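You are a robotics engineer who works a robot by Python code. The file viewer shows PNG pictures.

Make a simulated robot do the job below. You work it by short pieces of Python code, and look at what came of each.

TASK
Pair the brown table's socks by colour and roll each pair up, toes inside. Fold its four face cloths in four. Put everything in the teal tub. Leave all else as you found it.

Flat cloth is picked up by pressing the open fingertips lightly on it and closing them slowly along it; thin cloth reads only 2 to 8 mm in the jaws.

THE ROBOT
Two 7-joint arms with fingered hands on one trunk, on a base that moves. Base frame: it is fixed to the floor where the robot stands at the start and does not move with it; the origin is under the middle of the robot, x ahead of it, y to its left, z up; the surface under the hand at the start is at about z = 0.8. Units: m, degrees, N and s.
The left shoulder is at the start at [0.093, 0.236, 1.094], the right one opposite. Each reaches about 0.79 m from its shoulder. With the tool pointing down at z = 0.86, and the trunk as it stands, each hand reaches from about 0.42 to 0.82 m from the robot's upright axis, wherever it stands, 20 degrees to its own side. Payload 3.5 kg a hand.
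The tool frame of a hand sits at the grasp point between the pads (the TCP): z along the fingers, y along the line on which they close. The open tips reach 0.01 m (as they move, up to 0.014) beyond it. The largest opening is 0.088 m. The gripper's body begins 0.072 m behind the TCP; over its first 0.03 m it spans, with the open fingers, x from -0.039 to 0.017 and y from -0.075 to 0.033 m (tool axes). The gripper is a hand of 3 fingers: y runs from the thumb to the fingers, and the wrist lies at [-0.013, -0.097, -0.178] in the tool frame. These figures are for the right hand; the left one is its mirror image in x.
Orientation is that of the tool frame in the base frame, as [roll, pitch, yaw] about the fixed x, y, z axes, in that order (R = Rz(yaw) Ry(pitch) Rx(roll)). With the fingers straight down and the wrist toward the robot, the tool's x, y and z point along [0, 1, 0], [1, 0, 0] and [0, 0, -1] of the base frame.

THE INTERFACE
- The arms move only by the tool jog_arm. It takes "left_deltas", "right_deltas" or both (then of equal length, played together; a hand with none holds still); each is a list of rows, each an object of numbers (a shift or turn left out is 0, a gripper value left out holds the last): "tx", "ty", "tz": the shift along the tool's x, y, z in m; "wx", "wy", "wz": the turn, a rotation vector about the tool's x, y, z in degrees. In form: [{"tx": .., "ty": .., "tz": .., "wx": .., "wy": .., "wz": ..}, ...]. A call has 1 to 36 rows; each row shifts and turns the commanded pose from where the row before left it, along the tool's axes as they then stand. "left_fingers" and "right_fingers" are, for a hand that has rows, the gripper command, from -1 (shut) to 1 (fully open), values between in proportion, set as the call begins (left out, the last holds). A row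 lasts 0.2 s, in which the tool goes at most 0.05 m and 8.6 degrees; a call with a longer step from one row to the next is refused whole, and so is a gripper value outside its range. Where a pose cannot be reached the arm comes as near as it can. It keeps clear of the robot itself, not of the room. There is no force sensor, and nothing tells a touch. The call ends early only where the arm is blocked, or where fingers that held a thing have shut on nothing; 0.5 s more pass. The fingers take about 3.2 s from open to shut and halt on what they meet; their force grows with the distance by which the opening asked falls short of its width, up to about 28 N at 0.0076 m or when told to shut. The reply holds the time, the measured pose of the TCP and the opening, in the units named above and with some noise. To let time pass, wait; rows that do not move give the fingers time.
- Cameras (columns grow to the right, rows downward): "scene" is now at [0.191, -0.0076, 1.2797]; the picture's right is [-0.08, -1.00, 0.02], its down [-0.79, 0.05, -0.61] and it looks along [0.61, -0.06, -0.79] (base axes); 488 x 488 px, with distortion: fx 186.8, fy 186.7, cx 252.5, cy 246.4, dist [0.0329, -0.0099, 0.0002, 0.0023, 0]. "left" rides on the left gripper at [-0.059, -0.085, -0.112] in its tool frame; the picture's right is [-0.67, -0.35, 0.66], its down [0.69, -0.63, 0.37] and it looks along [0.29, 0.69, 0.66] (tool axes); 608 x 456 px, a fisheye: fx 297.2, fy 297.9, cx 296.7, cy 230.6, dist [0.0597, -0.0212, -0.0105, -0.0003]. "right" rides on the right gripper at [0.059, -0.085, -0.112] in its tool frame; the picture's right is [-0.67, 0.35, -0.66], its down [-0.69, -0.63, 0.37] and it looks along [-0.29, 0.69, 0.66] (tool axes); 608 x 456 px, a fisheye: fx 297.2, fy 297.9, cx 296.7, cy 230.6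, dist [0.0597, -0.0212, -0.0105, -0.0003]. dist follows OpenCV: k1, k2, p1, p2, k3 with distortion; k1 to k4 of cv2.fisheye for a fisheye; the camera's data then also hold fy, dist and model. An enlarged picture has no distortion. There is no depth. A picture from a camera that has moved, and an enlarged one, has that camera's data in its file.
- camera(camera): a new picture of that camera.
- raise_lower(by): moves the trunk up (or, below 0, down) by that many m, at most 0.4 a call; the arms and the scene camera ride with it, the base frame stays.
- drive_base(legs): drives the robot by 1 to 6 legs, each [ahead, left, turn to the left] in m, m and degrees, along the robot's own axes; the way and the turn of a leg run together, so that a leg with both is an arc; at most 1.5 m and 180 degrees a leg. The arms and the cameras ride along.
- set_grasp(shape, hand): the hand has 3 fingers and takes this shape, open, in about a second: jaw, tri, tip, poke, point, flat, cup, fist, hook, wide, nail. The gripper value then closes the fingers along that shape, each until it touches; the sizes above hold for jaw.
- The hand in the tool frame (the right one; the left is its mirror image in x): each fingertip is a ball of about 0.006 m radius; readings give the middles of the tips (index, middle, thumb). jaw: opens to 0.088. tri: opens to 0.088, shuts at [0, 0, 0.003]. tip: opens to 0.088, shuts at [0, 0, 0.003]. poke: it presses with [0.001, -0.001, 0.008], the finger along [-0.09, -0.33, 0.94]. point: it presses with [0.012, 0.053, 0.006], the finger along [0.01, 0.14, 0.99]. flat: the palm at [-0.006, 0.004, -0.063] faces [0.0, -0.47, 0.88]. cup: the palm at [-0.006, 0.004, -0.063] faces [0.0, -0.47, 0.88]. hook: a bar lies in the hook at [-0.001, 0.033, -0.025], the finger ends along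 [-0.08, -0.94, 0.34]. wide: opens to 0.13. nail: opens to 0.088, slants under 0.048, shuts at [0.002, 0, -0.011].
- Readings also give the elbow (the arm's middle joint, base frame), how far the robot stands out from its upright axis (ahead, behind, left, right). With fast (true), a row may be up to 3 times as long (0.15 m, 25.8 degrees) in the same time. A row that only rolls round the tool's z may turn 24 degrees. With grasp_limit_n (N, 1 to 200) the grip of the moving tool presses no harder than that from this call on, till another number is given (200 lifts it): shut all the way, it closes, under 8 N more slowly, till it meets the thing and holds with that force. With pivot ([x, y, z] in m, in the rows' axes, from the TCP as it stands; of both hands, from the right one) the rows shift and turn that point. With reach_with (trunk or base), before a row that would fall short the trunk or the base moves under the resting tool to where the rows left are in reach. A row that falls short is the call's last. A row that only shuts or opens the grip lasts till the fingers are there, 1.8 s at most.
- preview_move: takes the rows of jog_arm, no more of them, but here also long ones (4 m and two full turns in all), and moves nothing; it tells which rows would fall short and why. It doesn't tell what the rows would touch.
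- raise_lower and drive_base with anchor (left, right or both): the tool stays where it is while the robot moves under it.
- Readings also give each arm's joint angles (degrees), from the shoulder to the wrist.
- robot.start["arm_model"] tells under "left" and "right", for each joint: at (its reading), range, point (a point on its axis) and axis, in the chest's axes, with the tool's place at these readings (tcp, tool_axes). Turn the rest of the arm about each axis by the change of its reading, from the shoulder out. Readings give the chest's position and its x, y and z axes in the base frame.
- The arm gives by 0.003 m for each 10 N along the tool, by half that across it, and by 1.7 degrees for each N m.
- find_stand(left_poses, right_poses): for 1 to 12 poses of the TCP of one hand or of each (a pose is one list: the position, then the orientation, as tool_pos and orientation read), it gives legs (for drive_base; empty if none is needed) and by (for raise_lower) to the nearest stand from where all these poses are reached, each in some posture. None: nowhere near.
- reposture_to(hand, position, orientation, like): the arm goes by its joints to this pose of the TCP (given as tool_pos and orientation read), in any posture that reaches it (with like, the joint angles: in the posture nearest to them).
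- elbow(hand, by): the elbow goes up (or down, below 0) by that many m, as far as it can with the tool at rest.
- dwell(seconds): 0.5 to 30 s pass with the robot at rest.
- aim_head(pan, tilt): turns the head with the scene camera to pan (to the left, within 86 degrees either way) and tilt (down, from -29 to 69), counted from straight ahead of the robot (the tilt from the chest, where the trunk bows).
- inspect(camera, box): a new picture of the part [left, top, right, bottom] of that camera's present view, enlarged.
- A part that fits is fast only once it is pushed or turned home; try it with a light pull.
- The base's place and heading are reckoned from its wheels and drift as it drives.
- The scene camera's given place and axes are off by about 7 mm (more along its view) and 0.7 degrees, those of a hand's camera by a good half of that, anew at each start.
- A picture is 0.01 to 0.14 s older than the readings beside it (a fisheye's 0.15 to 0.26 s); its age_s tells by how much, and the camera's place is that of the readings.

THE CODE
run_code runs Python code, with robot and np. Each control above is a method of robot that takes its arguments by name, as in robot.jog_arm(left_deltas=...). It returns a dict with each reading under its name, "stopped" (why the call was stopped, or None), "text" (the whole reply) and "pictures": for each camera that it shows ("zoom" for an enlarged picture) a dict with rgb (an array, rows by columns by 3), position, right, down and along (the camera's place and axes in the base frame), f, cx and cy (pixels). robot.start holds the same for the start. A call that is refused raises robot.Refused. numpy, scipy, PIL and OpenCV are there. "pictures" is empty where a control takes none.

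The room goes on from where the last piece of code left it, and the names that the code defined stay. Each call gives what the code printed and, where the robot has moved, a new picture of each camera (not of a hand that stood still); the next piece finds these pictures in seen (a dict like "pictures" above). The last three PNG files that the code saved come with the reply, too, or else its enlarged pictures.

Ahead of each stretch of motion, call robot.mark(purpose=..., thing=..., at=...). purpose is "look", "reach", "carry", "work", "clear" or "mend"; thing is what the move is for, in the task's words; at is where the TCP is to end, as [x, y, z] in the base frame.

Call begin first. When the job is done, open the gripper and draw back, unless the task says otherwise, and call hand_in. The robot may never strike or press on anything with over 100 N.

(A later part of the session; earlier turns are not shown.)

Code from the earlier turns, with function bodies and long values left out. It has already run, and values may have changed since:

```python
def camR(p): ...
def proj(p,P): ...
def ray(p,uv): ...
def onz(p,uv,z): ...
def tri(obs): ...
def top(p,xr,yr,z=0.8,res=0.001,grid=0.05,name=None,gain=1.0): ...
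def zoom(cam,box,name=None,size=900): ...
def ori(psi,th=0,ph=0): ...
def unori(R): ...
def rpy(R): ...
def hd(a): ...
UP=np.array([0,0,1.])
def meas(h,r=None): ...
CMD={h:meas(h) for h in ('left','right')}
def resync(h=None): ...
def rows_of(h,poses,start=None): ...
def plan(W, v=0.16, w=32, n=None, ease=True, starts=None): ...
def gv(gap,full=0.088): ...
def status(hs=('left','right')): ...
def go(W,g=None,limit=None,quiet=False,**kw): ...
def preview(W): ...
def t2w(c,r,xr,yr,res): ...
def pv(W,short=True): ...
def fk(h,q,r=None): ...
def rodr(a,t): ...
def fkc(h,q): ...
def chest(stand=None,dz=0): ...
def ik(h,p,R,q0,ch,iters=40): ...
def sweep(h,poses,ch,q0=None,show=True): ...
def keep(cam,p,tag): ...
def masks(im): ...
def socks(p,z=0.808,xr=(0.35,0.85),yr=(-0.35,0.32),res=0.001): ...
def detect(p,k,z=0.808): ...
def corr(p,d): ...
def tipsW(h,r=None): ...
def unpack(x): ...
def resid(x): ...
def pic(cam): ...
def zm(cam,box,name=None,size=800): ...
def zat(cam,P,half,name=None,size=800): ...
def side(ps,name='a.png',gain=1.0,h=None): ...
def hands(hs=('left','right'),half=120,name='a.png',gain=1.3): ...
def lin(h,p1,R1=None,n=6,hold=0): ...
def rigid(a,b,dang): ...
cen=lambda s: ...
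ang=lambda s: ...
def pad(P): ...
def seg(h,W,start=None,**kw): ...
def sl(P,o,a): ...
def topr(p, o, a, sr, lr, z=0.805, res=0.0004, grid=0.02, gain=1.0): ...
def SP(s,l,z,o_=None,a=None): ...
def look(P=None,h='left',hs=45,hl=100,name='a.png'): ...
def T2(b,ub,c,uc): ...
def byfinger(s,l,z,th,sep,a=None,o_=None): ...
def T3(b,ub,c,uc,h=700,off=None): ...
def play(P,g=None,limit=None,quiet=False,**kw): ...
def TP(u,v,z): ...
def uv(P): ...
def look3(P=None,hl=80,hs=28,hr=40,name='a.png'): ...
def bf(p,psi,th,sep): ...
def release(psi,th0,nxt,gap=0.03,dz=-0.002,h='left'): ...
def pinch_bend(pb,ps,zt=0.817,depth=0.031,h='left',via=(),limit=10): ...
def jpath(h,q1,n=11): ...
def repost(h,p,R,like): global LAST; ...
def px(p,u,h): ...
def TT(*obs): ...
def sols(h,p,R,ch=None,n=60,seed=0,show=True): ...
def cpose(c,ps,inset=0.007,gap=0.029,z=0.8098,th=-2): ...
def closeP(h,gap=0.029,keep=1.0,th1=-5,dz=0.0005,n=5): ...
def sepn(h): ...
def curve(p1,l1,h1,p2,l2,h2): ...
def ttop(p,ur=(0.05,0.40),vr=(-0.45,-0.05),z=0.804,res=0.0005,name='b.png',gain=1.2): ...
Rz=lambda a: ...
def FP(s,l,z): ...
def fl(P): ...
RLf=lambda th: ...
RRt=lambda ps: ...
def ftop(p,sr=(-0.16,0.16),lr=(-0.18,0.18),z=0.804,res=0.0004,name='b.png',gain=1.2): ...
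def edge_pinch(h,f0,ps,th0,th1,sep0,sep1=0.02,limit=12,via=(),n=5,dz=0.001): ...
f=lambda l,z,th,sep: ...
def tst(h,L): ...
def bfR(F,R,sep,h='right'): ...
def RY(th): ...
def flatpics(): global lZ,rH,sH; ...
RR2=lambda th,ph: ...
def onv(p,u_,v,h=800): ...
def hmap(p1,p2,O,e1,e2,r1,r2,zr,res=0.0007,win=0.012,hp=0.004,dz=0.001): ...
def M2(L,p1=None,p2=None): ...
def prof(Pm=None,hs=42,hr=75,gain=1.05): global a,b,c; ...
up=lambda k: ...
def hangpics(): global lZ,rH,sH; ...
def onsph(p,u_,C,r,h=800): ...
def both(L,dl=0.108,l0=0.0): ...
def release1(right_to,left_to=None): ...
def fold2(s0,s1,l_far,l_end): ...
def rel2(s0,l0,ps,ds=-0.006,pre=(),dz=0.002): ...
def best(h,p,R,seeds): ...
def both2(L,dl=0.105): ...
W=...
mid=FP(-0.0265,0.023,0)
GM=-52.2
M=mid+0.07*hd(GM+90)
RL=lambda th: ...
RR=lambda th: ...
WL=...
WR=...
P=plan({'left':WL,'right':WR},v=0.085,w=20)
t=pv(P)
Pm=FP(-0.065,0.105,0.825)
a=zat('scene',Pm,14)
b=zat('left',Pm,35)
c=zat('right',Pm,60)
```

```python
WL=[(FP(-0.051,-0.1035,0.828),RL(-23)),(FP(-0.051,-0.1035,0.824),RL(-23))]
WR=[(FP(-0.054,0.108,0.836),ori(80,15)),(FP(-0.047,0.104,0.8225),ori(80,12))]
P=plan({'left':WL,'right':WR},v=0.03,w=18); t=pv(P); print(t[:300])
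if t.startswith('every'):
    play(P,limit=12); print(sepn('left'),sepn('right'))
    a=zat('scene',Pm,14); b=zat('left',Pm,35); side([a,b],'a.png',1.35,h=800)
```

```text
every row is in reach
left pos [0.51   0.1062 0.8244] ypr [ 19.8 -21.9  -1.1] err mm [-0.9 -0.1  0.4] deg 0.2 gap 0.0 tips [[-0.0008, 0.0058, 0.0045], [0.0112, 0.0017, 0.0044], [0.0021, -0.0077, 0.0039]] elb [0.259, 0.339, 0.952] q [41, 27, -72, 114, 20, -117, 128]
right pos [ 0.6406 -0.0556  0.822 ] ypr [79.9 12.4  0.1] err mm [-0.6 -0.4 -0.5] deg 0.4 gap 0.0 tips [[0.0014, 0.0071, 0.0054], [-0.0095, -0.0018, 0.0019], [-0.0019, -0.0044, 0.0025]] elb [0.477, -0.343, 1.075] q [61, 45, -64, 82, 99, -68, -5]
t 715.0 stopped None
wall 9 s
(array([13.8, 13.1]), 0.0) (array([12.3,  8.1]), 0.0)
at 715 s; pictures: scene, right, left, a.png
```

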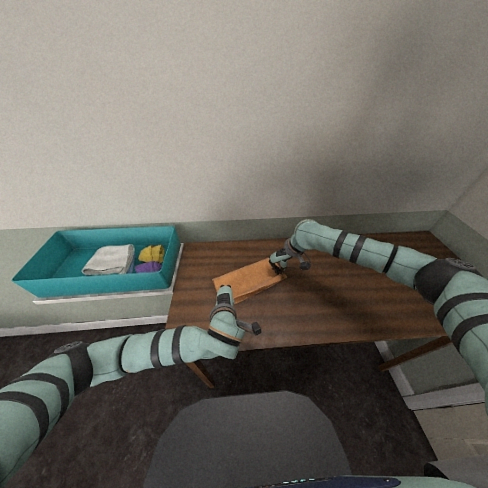

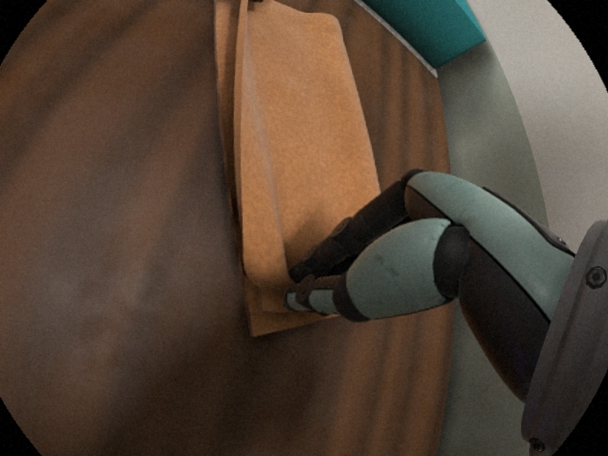

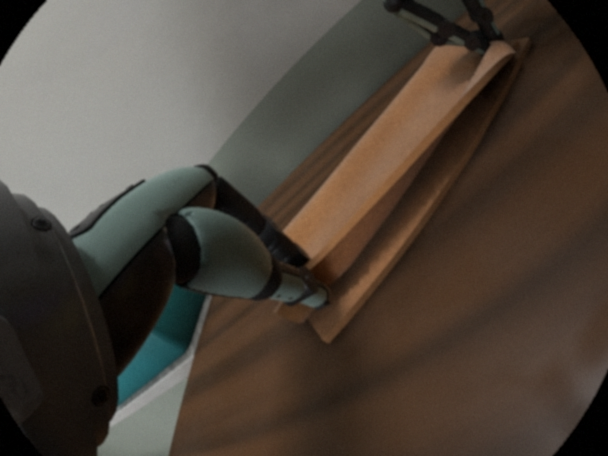

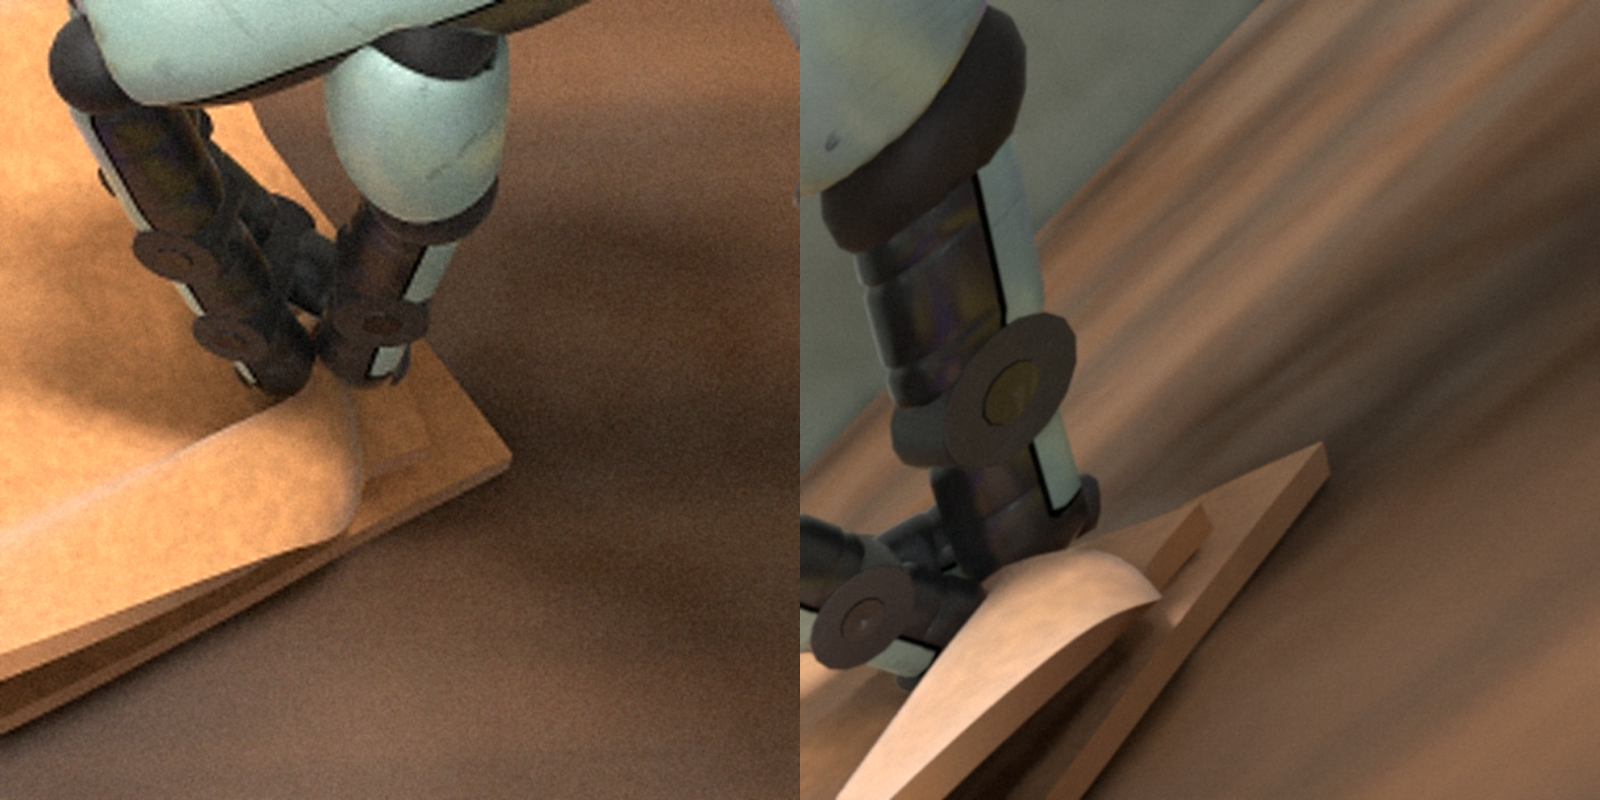

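```python
pl,Rl=CMD['left']; pr,Rr=CMD['right']; ds=hd(GM+90)
PL=[(pl-0.001*k*ds,Rl) for k in range(1,6)]
PR=[(pr-0.0012*k*hd(100)-UP*0.0006*k,ori(80,12-2*k)) for k in range(1,6)]
WL=[(PL[-1][0]-0.018*ds+UP*0.012,RL(-22)),(PL[-1][0]-0.022*ds+UP*0.05,RL(-16)),(FP(-0.045,-0.05,0.925),ori(-15,-6,-4)),(FP(-0.015,0.07,0.90),ori(GM+2,2))]
WR=[(PR[-1][0]+UP*0.02,ori(79,2)),(PR[-1][0]+UP*0.06+0.02*hd(-90),ori(66,0)),(np.array([0.63,-0.30,0.96]),ori(28,-4)),(np.array([0.63,-0.56,0.96]),ori(-10,-5))]
A=seg('left',WL,start=PL[-1],v=[0.06,0.08,0.1,0.1],w=24); B=seg('right',WR,start=PR[-1],v=[0.06,0.1,0.2,0.2],w=32)
P=pad({'left':PL+A,'right':PR+B}); t=pv(P); print(len(P['left']),t[:300])
print([round(float(np.linalg.norm(x[0]-y[0])),2) for x,y in zip(P['left'],P['right'])])
if t.startswith('every'):
    robot.mark(purpose='clear',thing='orange face cloth',at=P['left'][-1][0].tolist())
    play(P,g={'left':gv(0.032),'right':gv(0.026)})
    sH=zat('scene',FP(-0.02,0,0.82),55); lZ=zat('left',FP(-0.01,0.06,0.81),150); side([sH,lZ],'a.png',1.25,h=800); ftop(sH,gain=1.3)
```

```text
26 every row is in reach
[0.21, 0.21, 0.21, 0.21, 0.21, 0.21, 0.21, 0.22, 0.22, 0.23, 0.25, 0.27, 0.3, 0.33, 0.37, 0.4, 0.43, 0.46, 0.49, 0.52, 0.55, 0.58, 0.58, 0.57, 0.56, 0.55]
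left pos [ 0.646  -0.0092  0.9003] ypr [-49.8   1.9  -0. ] err mm [ 0.3 -0.5  0.3] deg 0.4 gap 0.0324 tips [[-0.0045, 0.0221, 0.0025], [0.009, 0.0217, 0.003], [0.0009, -0.0228, 0.001]] elb [0.385, 0.267, 1.075] q [73, 16, -58, 69, 84, -69, 17]
right pos [ 0.629  -0.5609  0.9603] ypr [-10.   -5.1   0. ] err mm [-1.  -0.9  0.3] deg 0.1 gap 0.0251 tips [[0.0047, 0.0185, 0.0026], [-0.0088, 0.018, 0.0034], [0.0003, -0.0195, 0.0025]] elb [0.277, -0.521, 1.294] q [23, 117, -56, 96, 94, -14, 38]
t 721.0 stopped None
wall 20 s
at 721 s; pictures: scene, right, left, a.png, b.png
```

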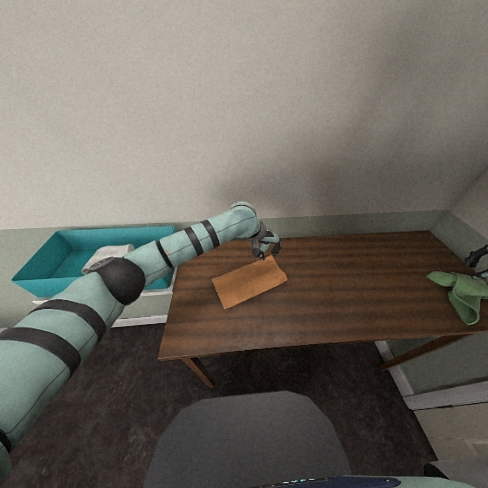

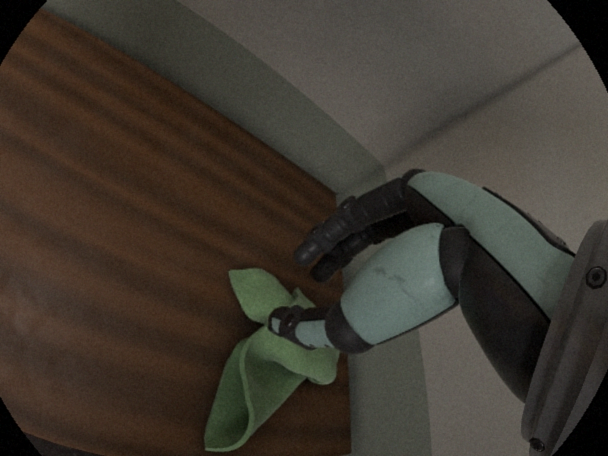

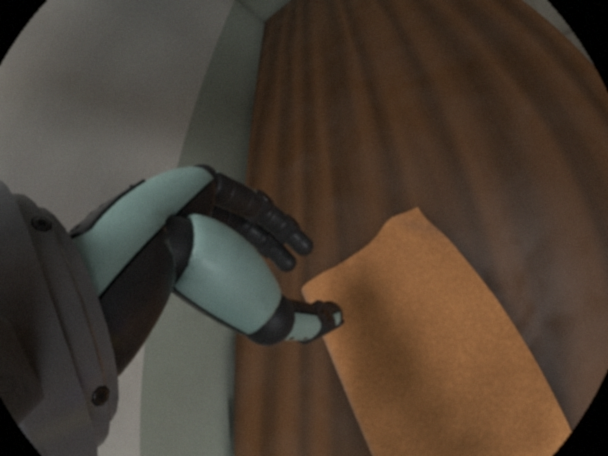

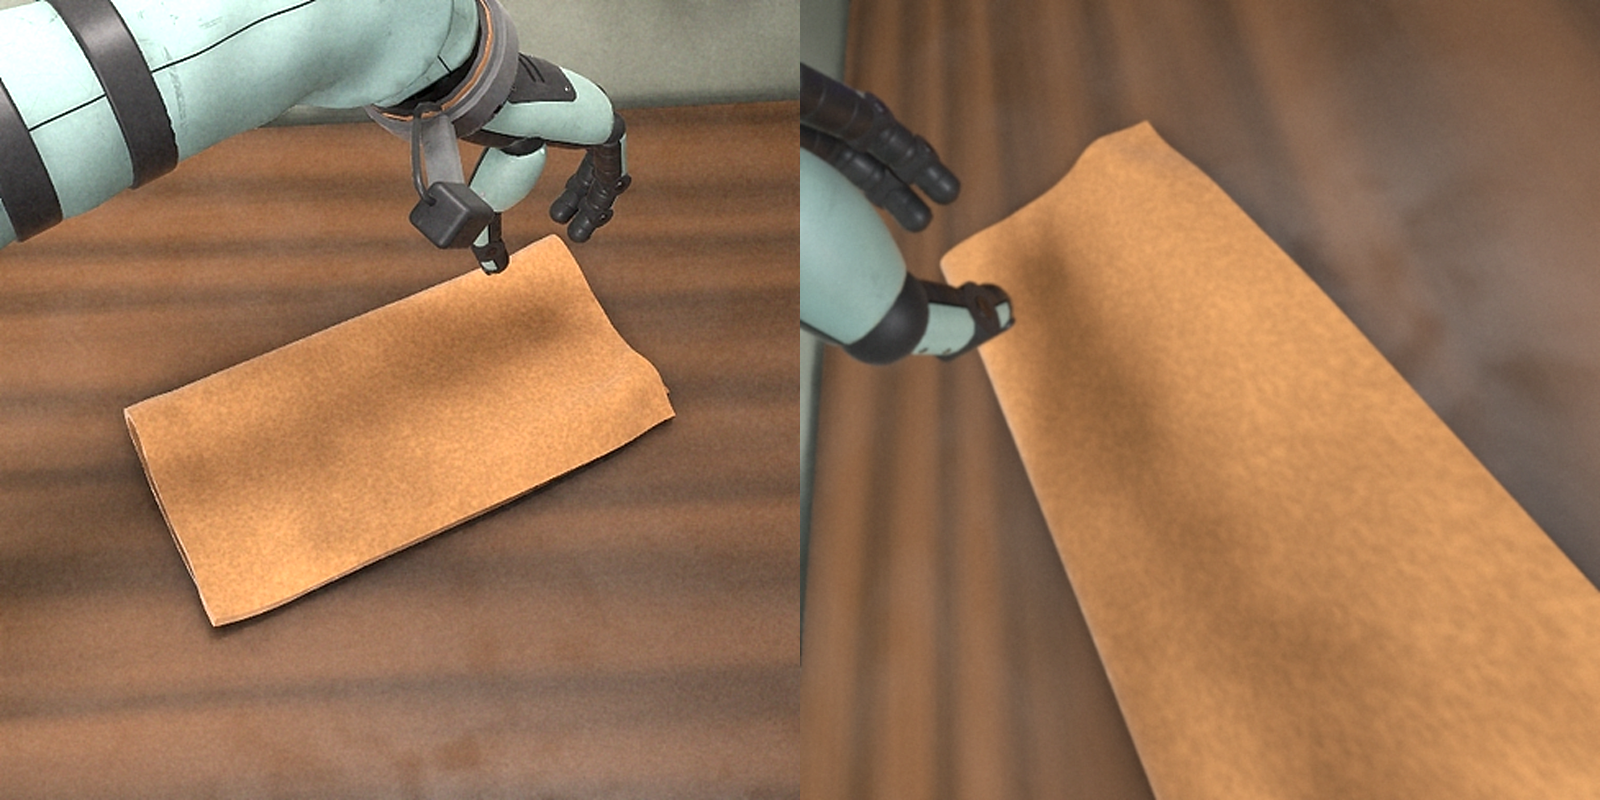

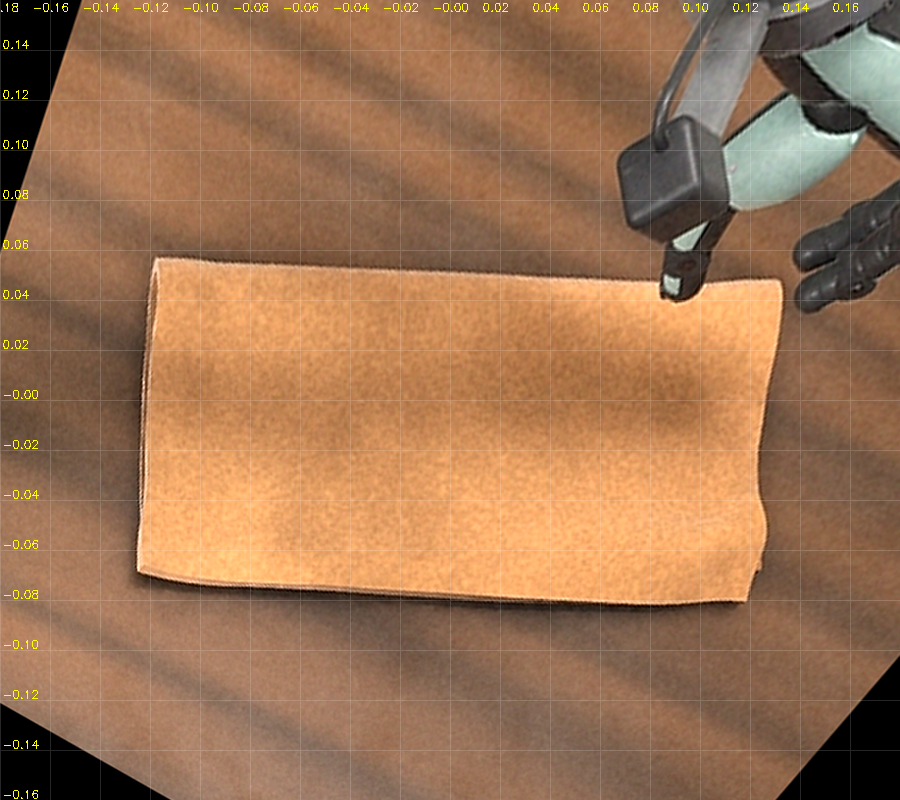

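```python
ps=GM-2; f0=FP(-0.019,0.123+0.008,0.807); p,R=bf(f0,ps,6,0.044)
t=pv({'left':[(p+UP*0.02,R),(p,R)]}); print(t[:200])
if t.startswith('every'):
    robot.mark(purpose='reach',thing='orange face cloth',at=p.tolist())
    edge_pinch('left',f0,ps,6,10,0.044)
    a=zat('scene',FP(-0.01,0.09,0.82),30); b=zat('left',meas('left')[0],130); side([a,b],'a.png',1.2,h=800)
```

```text
every row is in reach
down [ 0.0004 -0.0005  0.001 ] [[0.6769, -0.0626, 0.8085], [0.6875, -0.0543, 0.808], [0.6542, -0.0249, 0.8124]]
left pos [ 0.6612 -0.0324  0.8143] ypr [-54.2  10.    0. ] err mm [ 0.8 -0.   1.6] deg 0.0 gap 0.0 tips [[-0.0064, 0.0044, 0.0035], [0.0101, 0.0036, 0.004], [-0.0001, -0.0125, 0.0038]] elb [0.391, 0.166, 1.088] q [81, -2, -74, 31, 103, -58, -8]
t 725.8 stopped None
wall 8 s
(array([18. , 19.1]), 0.0)
at 726 s; pictures: scene, left, a.png
```

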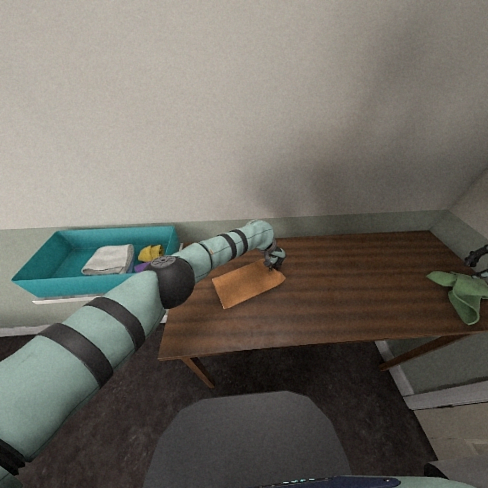

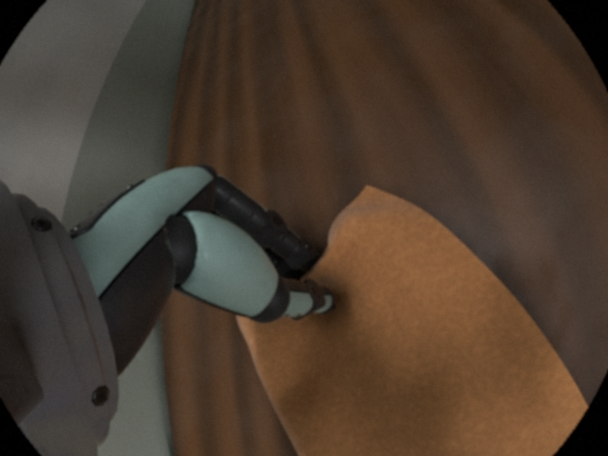

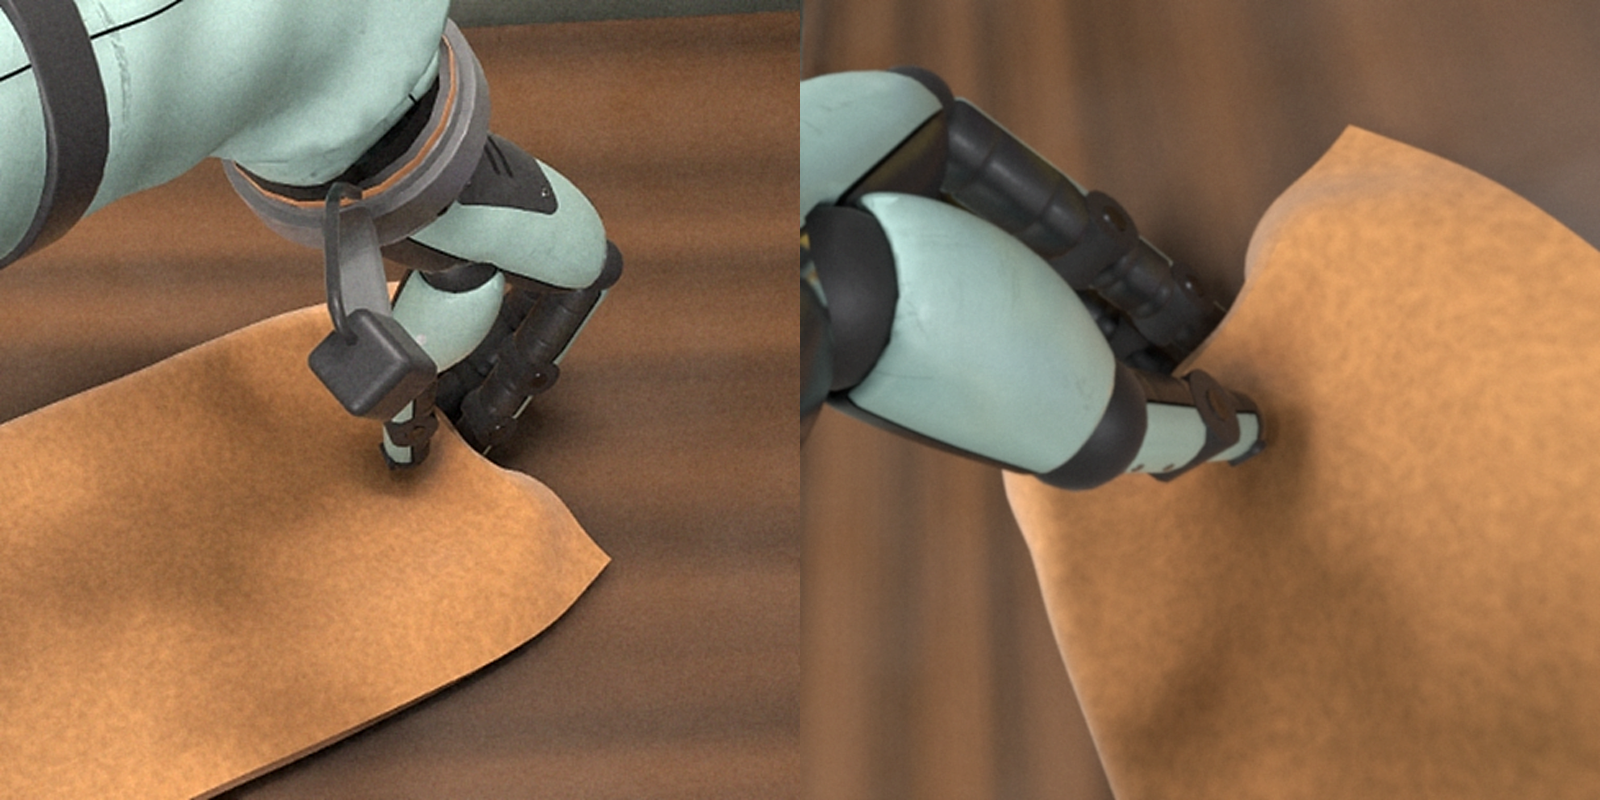

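```python
def fold2(s0,s1,l_far,l_end,ps):
    L=[(l_far-0.02,0.828,6),(l_far-0.045,0.866,-4),(l_far-0.09,0.897,-13),(l_end+0.088,0.902,-21),(l_end+0.033,0.874,-27),(l_end,0.837,-29)]
    return {'left':[(FP(s0+(s1-s0)*(l_far-l)/(l_far-l_end),l,z),ori(ps,th)) for l,z,th in L]}
W=fold2(-0.019,-0.012,0.123,-0.111,ps); P=plan(W,v=0.09,w=24); t=pv(P); print(t[:200])
if t.startswith('every'):
    robot.mark(purpose='work',thing='orange face cloth',at=W['left'][-1][0].tolist())
    play(P); print(sepn('left'))
    a=zat('scene',FP(-0.01,-0.07,0.82),36); b=zat('left',meas('left')[0],150); side([a,b],'a.png',1.2,h=800); ftop(a,lr=(-0.22,0.08),sr=(-0.13,0.12),res=0.0003,gain=1.25)
```

```text
every row is in reach
left pos [0.5373 0.1349 0.8376] ypr [-54.  -29.3  -0. ] err mm [ 0.2 -1.2  0.6] deg 0.4 gap 0.0 tips [[-0.0096, 0.0019, 0.0022], [0.0103, 0.0028, 0.0037], [-0.0005, -0.0073, 0.0028]] elb [0.224, 0.447, 1.028] q [42, 52, -60, 101, 109, -18, -46]
t 730.5 stopped None
wall 18 s
(array([13. , 14.8]), 0.0)
at 731 s; pictures: scene, left, a.png, b.png
```

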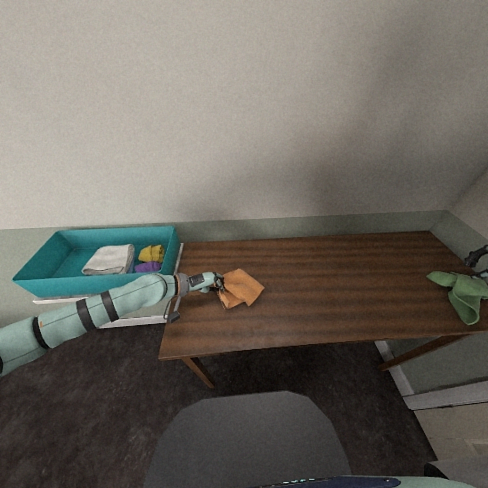

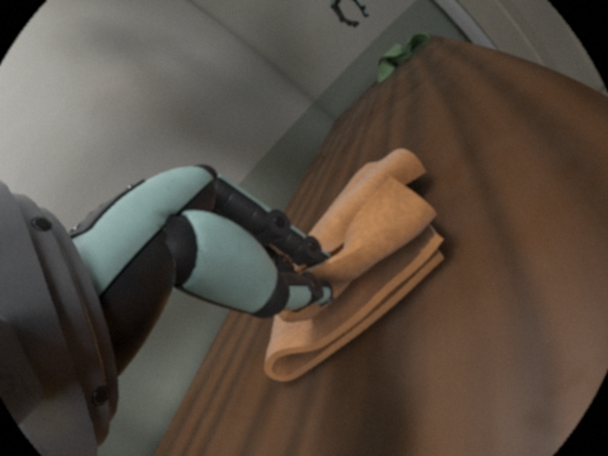

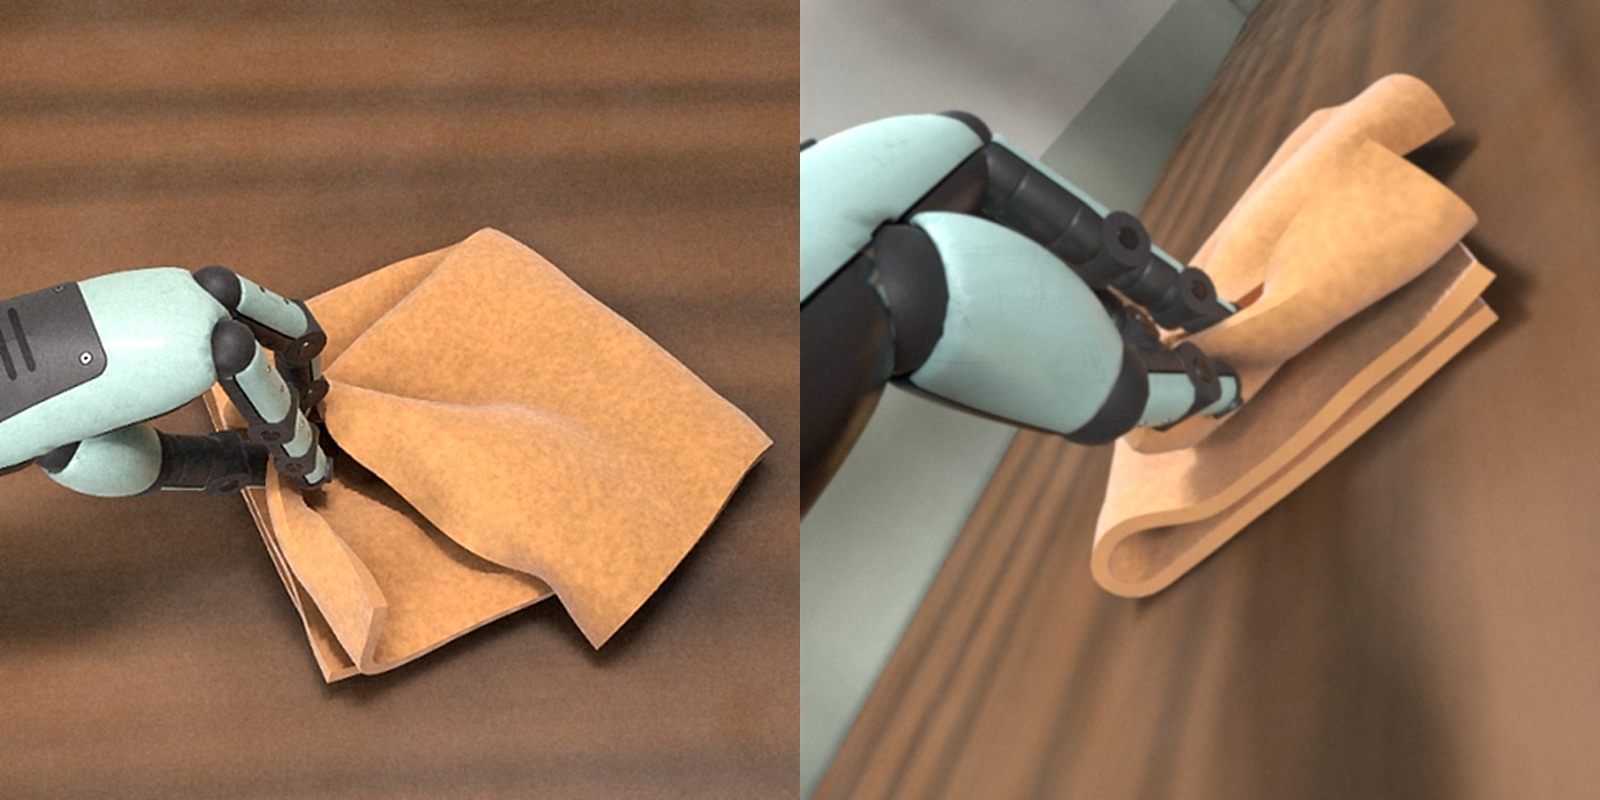

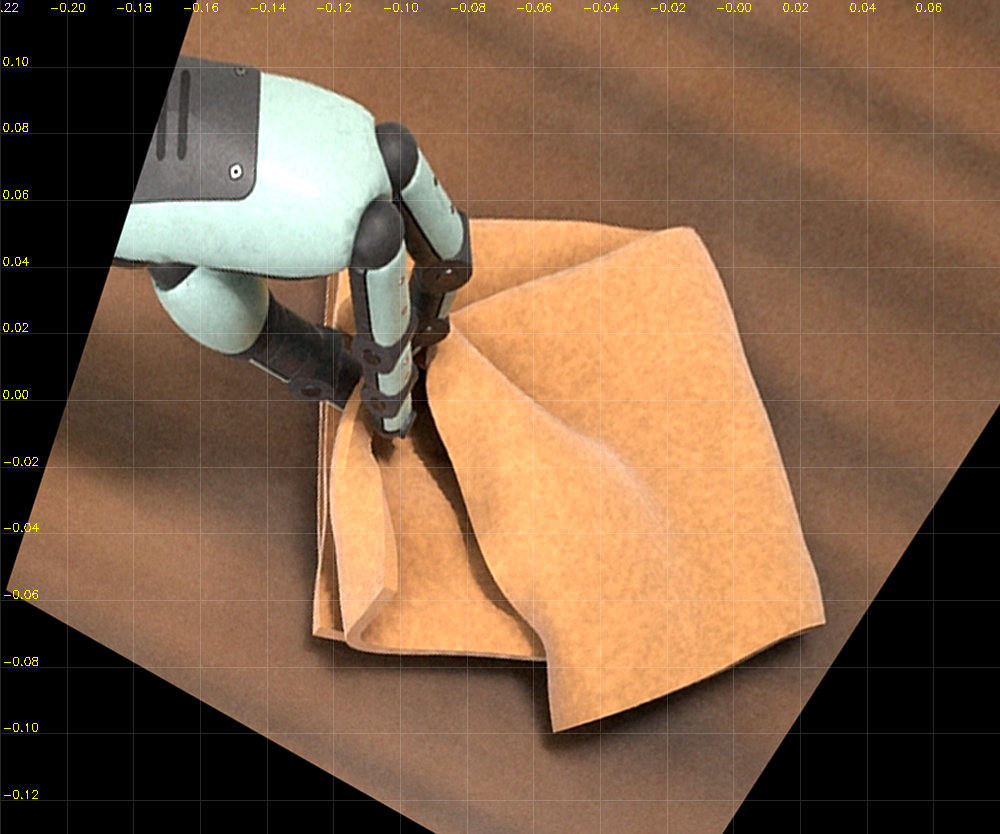

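```python
def M3(L,p1=None,p2=None):
    for nm,u1,u2 in L:
        X,e=TT((p1 or a,u1,800),(p2 or b,u2,800)); print(nm,fl(X),round(e,4))
M3([('c1',(598,648),(654,122)),('c2',(384,605),(570,140)),('c3',(330,680),(696,276))])
Pm=FP(-0.09,-0.05,0.81)
a2=zat('scene',Pm,16); b2=zat('left',Pm,45); side([a2,b2],'a.png',1.2,h=800)
r2=zat('right',FP(-0.03,-0.04,0.82),45); side([r2],'b.png',1.6,h=700)
```

```text
c1 [[-0.1027 -0.0551  0.8103]] 0.0005
c2 [[-0.0771 -0.1079  0.844 ]] 0.0005
c3 [[-0.0741 -0.1262  0.8109]] 0.0007
at 731 s; pictures: a.png, b.png
```

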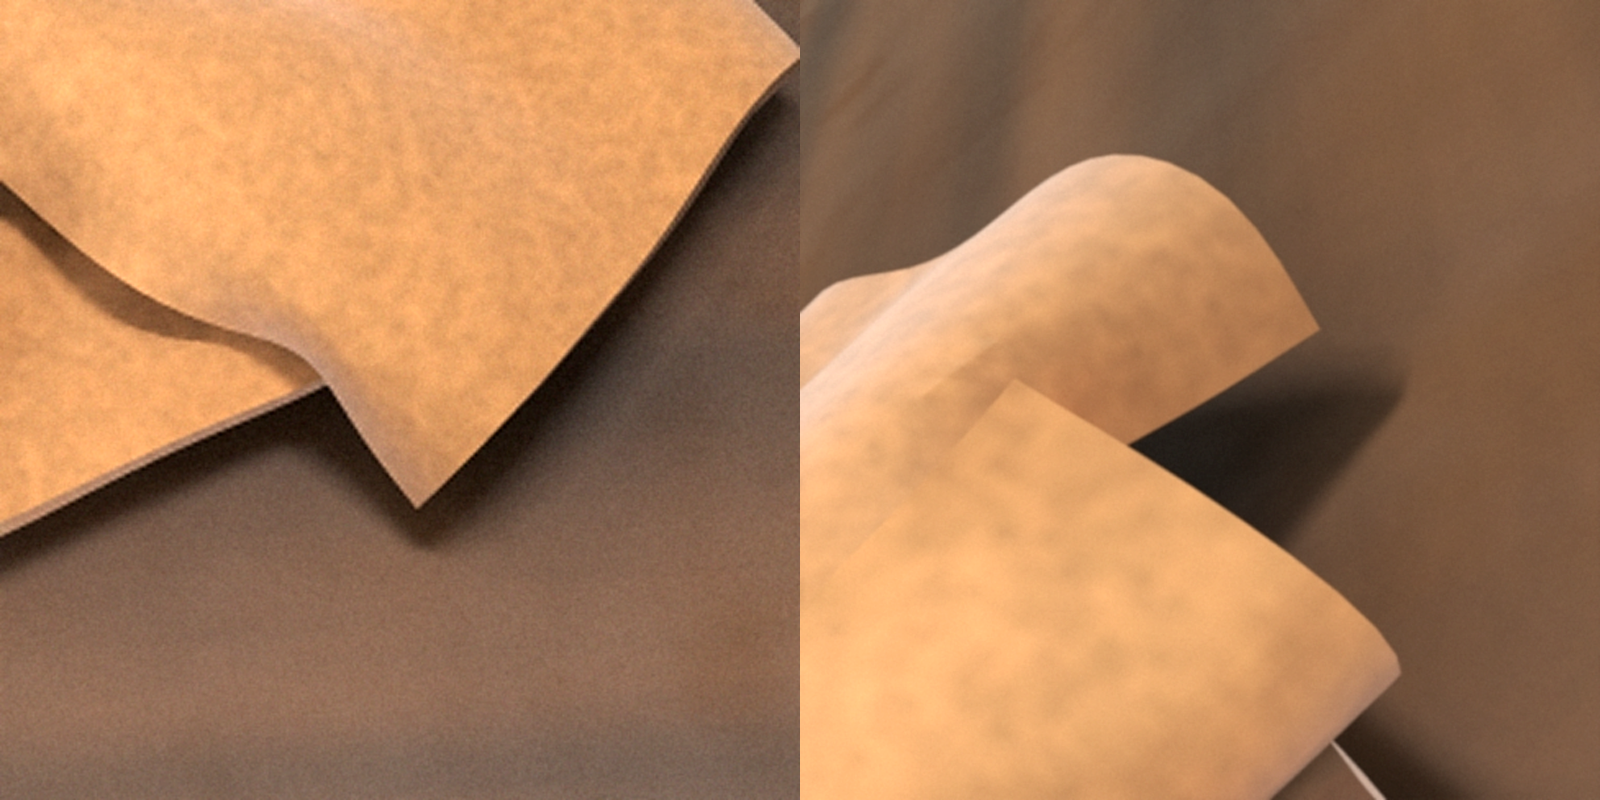

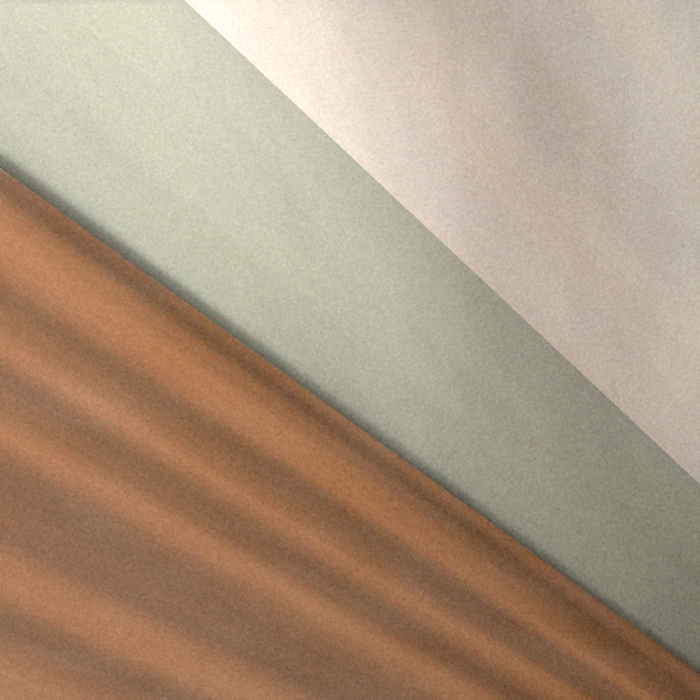

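```python
import time, inspect as _I
a=zat('scene',FP(-0.02,-0.06,0.82),45); b=zat('left',FP(-0.04,-0.08,0.82),170); c=zat('right',FP(-0.03,-0.05,0.82),110)
side([a],'a.png',1.1); side([b,c],'b.png',1.15); ftop(a,(-0.16,0.12),(-0.18,0.12),z=0.815,name='c.png')
print(fl(tipsW('left')),sepn('left'))
```

```text
[[-0.0223 -0.1075  0.8366]
 [-0.0024 -0.1054  0.8357]
 [-0.013  -0.1149  0.8316]] (array([13. , 14.8]), 0.0)
at 731 s; pictures: a.png, b.png, c.png
```

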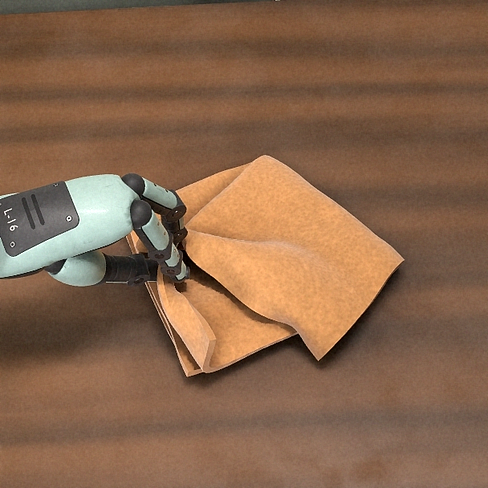

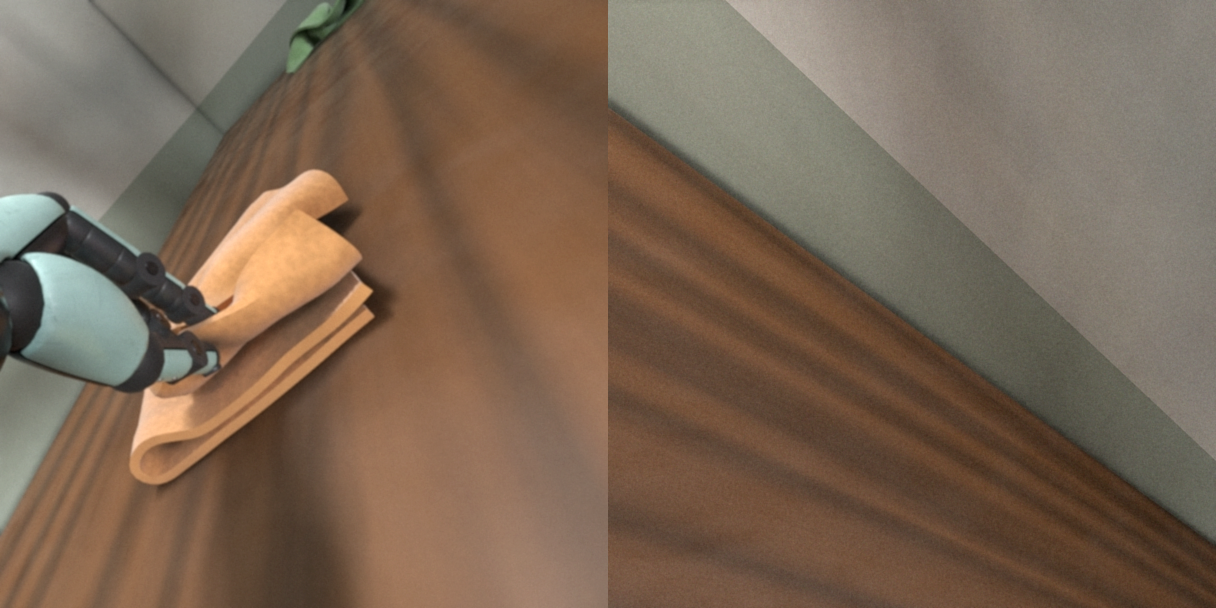

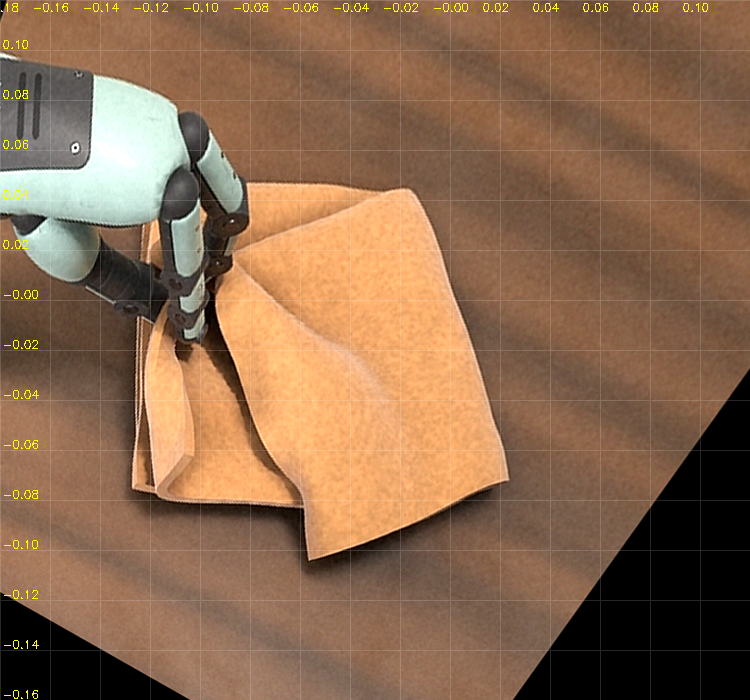

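```python
robot.mark(purpose='mend',thing='orange face cloth',at=[float(x) for x in FP(-0.015,-0.16,0.895)])
print(rel2(-0.012,-0.111,GM-2))
a=zat('scene',FP(-0.02,-0.06,0.82),42); b=zat('left',FP(-0.04,-0.06,0.82),150)
side([a,b],'a.png',1.1,h=800); ftop(a,(-0.16,0.12),(-0.18,0.12),z=0.815,name='c.png')
```

```text
left pos [0.5026 0.1758 0.8967] ypr [-54.   -6.2   0. ] err mm [-0.1 -0.9  0.6] deg 0.3 gap 0.024 tips [[-0.0046, 0.0185, 0.0043], [0.0104, 0.0182, 0.0032], [0.0002, -0.0195, 0.0033]] elb [0.253, 0.476, 1.149] q [67, 67, -77, 116, 88, -36, 6]
t 734.0 stopped None
wall 10 s
True
at 734 s; pictures: scene, left, a.png, c.png
```

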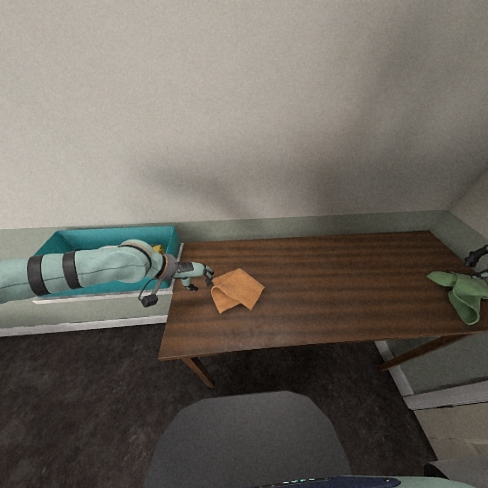

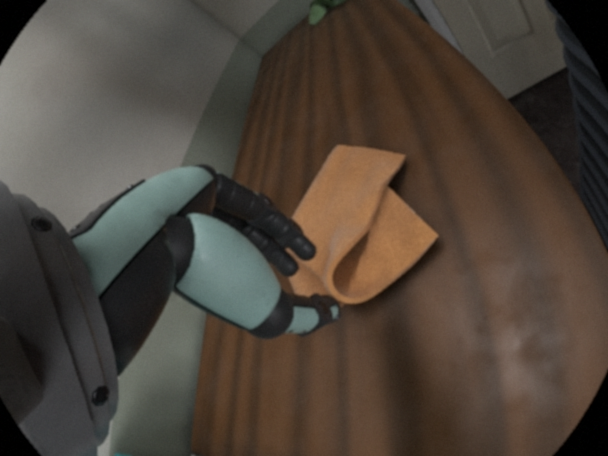

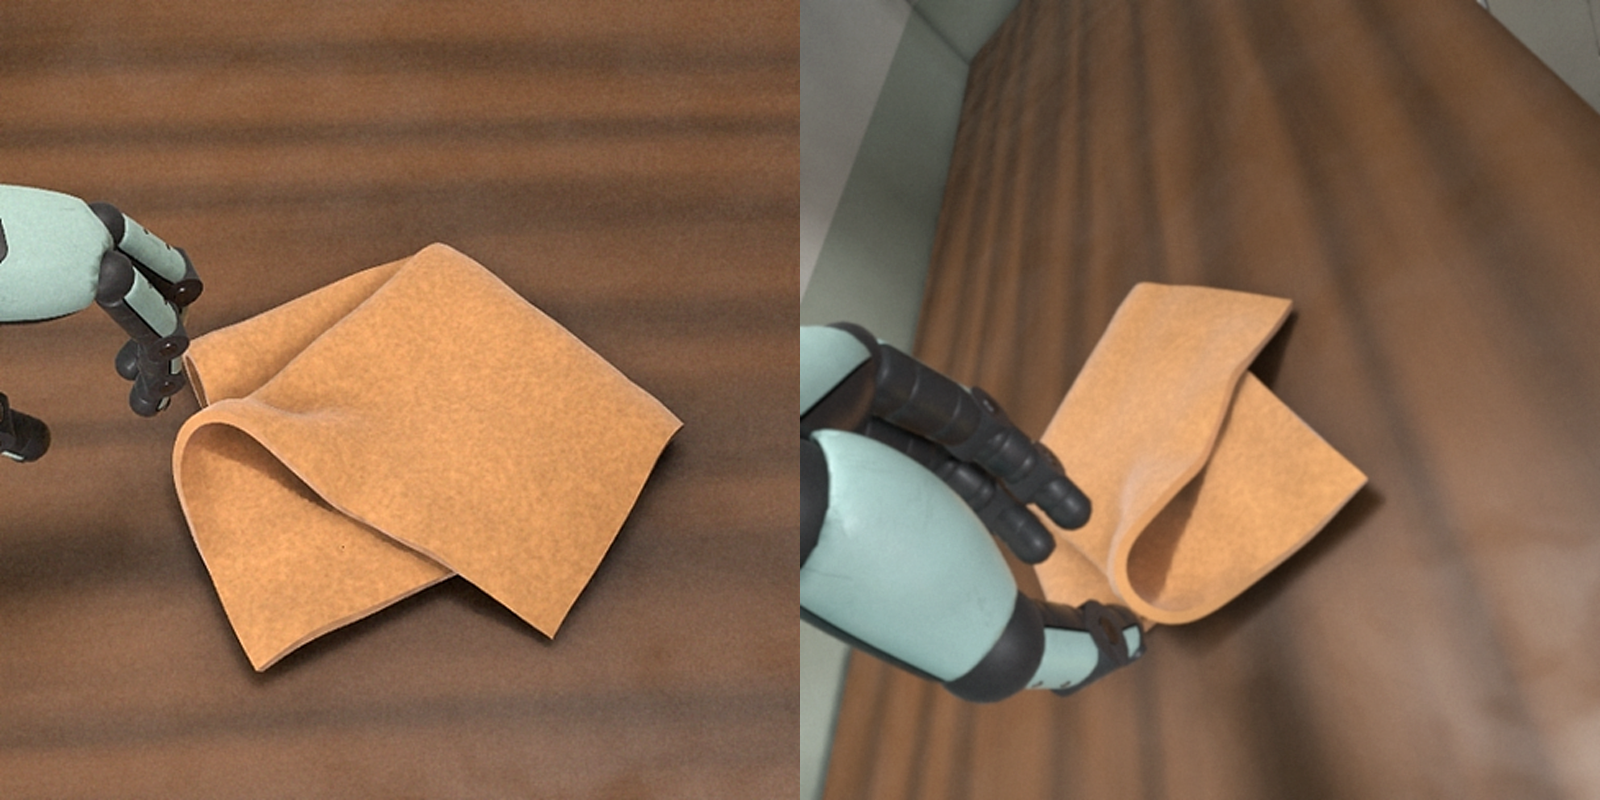

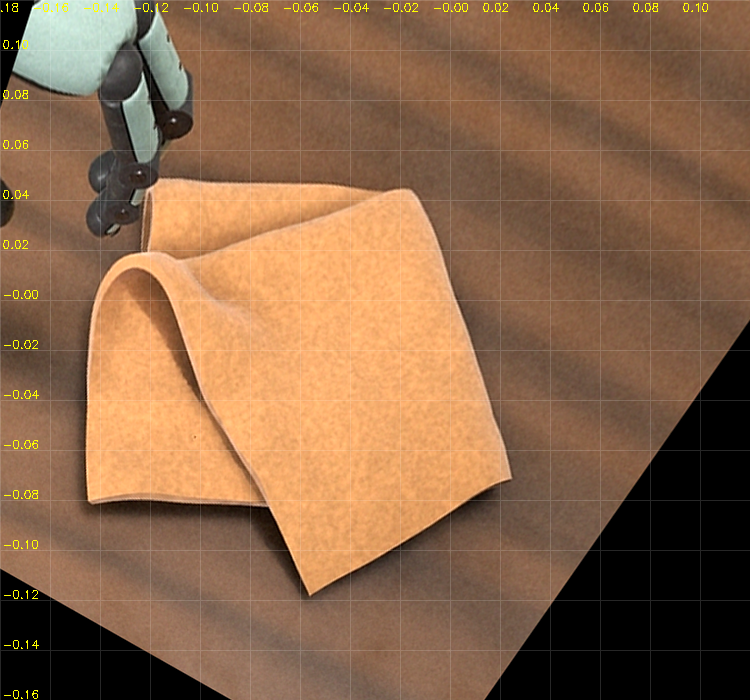

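```python
M3([('c1',(552,637),(492,299)),('c2',(258,669),(567,481)),('spine out',(682,425),(342,283))])
e=curve(a,[(520,615),(490,595),(458,574),(400,545),(340,512),(290,465),(240,425)],800,b,[(492,302),(470,340),(448,372),(425,420),(400,475),(360,515),(335,555),(325,590)],800)
print(np.c_[fl(e[:,:3]),e[:,3].round(4)])
e=curve(a,[(570,605),(590,570),(610,535),(640,480),(665,445)],800,b,[(492,299),(450,293),(400,287),(342,283)],800)
print(np.c_[fl(e[:,:3]),e[:,3].round(4)])
b2=zat('left',FP(-0.1,-0.06,0.82),50); a2=zat('scene',FP(-0.09,-0.06,0.82),22); side([a2,b2],'b.png',1.15,h=800)
```

```text
c1 [[-0.1159 -0.0548  0.8092]] 0.0004
c2 [[-0.0795 -0.1442  0.8125]] 0.0004
spine out [[-0.0796  0.0185  0.8253]] 0.0029
[[-0.1027 -0.0597  0.8073  0.0001]
 [-0.0927 -0.0657  0.81    0.    ]
 [-0.0826 -0.0724  0.814   0.0001]
 [-0.0654 -0.0855  0.8182  0.    ]
 [-0.045  -0.0982  0.8198  0.0001]
 [-0.0239 -0.1067  0.8265  0.0001]
 [-0.0012 -0.1157  0.8269  0.    ]]
[[-0.1105 -0.0448  0.8133  0.    ]
 [-0.1046 -0.0337  0.8172  0.    ]
 [-0.0985 -0.0224  0.821   0.    ]
 [-0.0884 -0.0045  0.8263  0.0001]
 [-0.0818  0.0095  0.8283  0.    ]]
at 734 s; pictures: b.png
```

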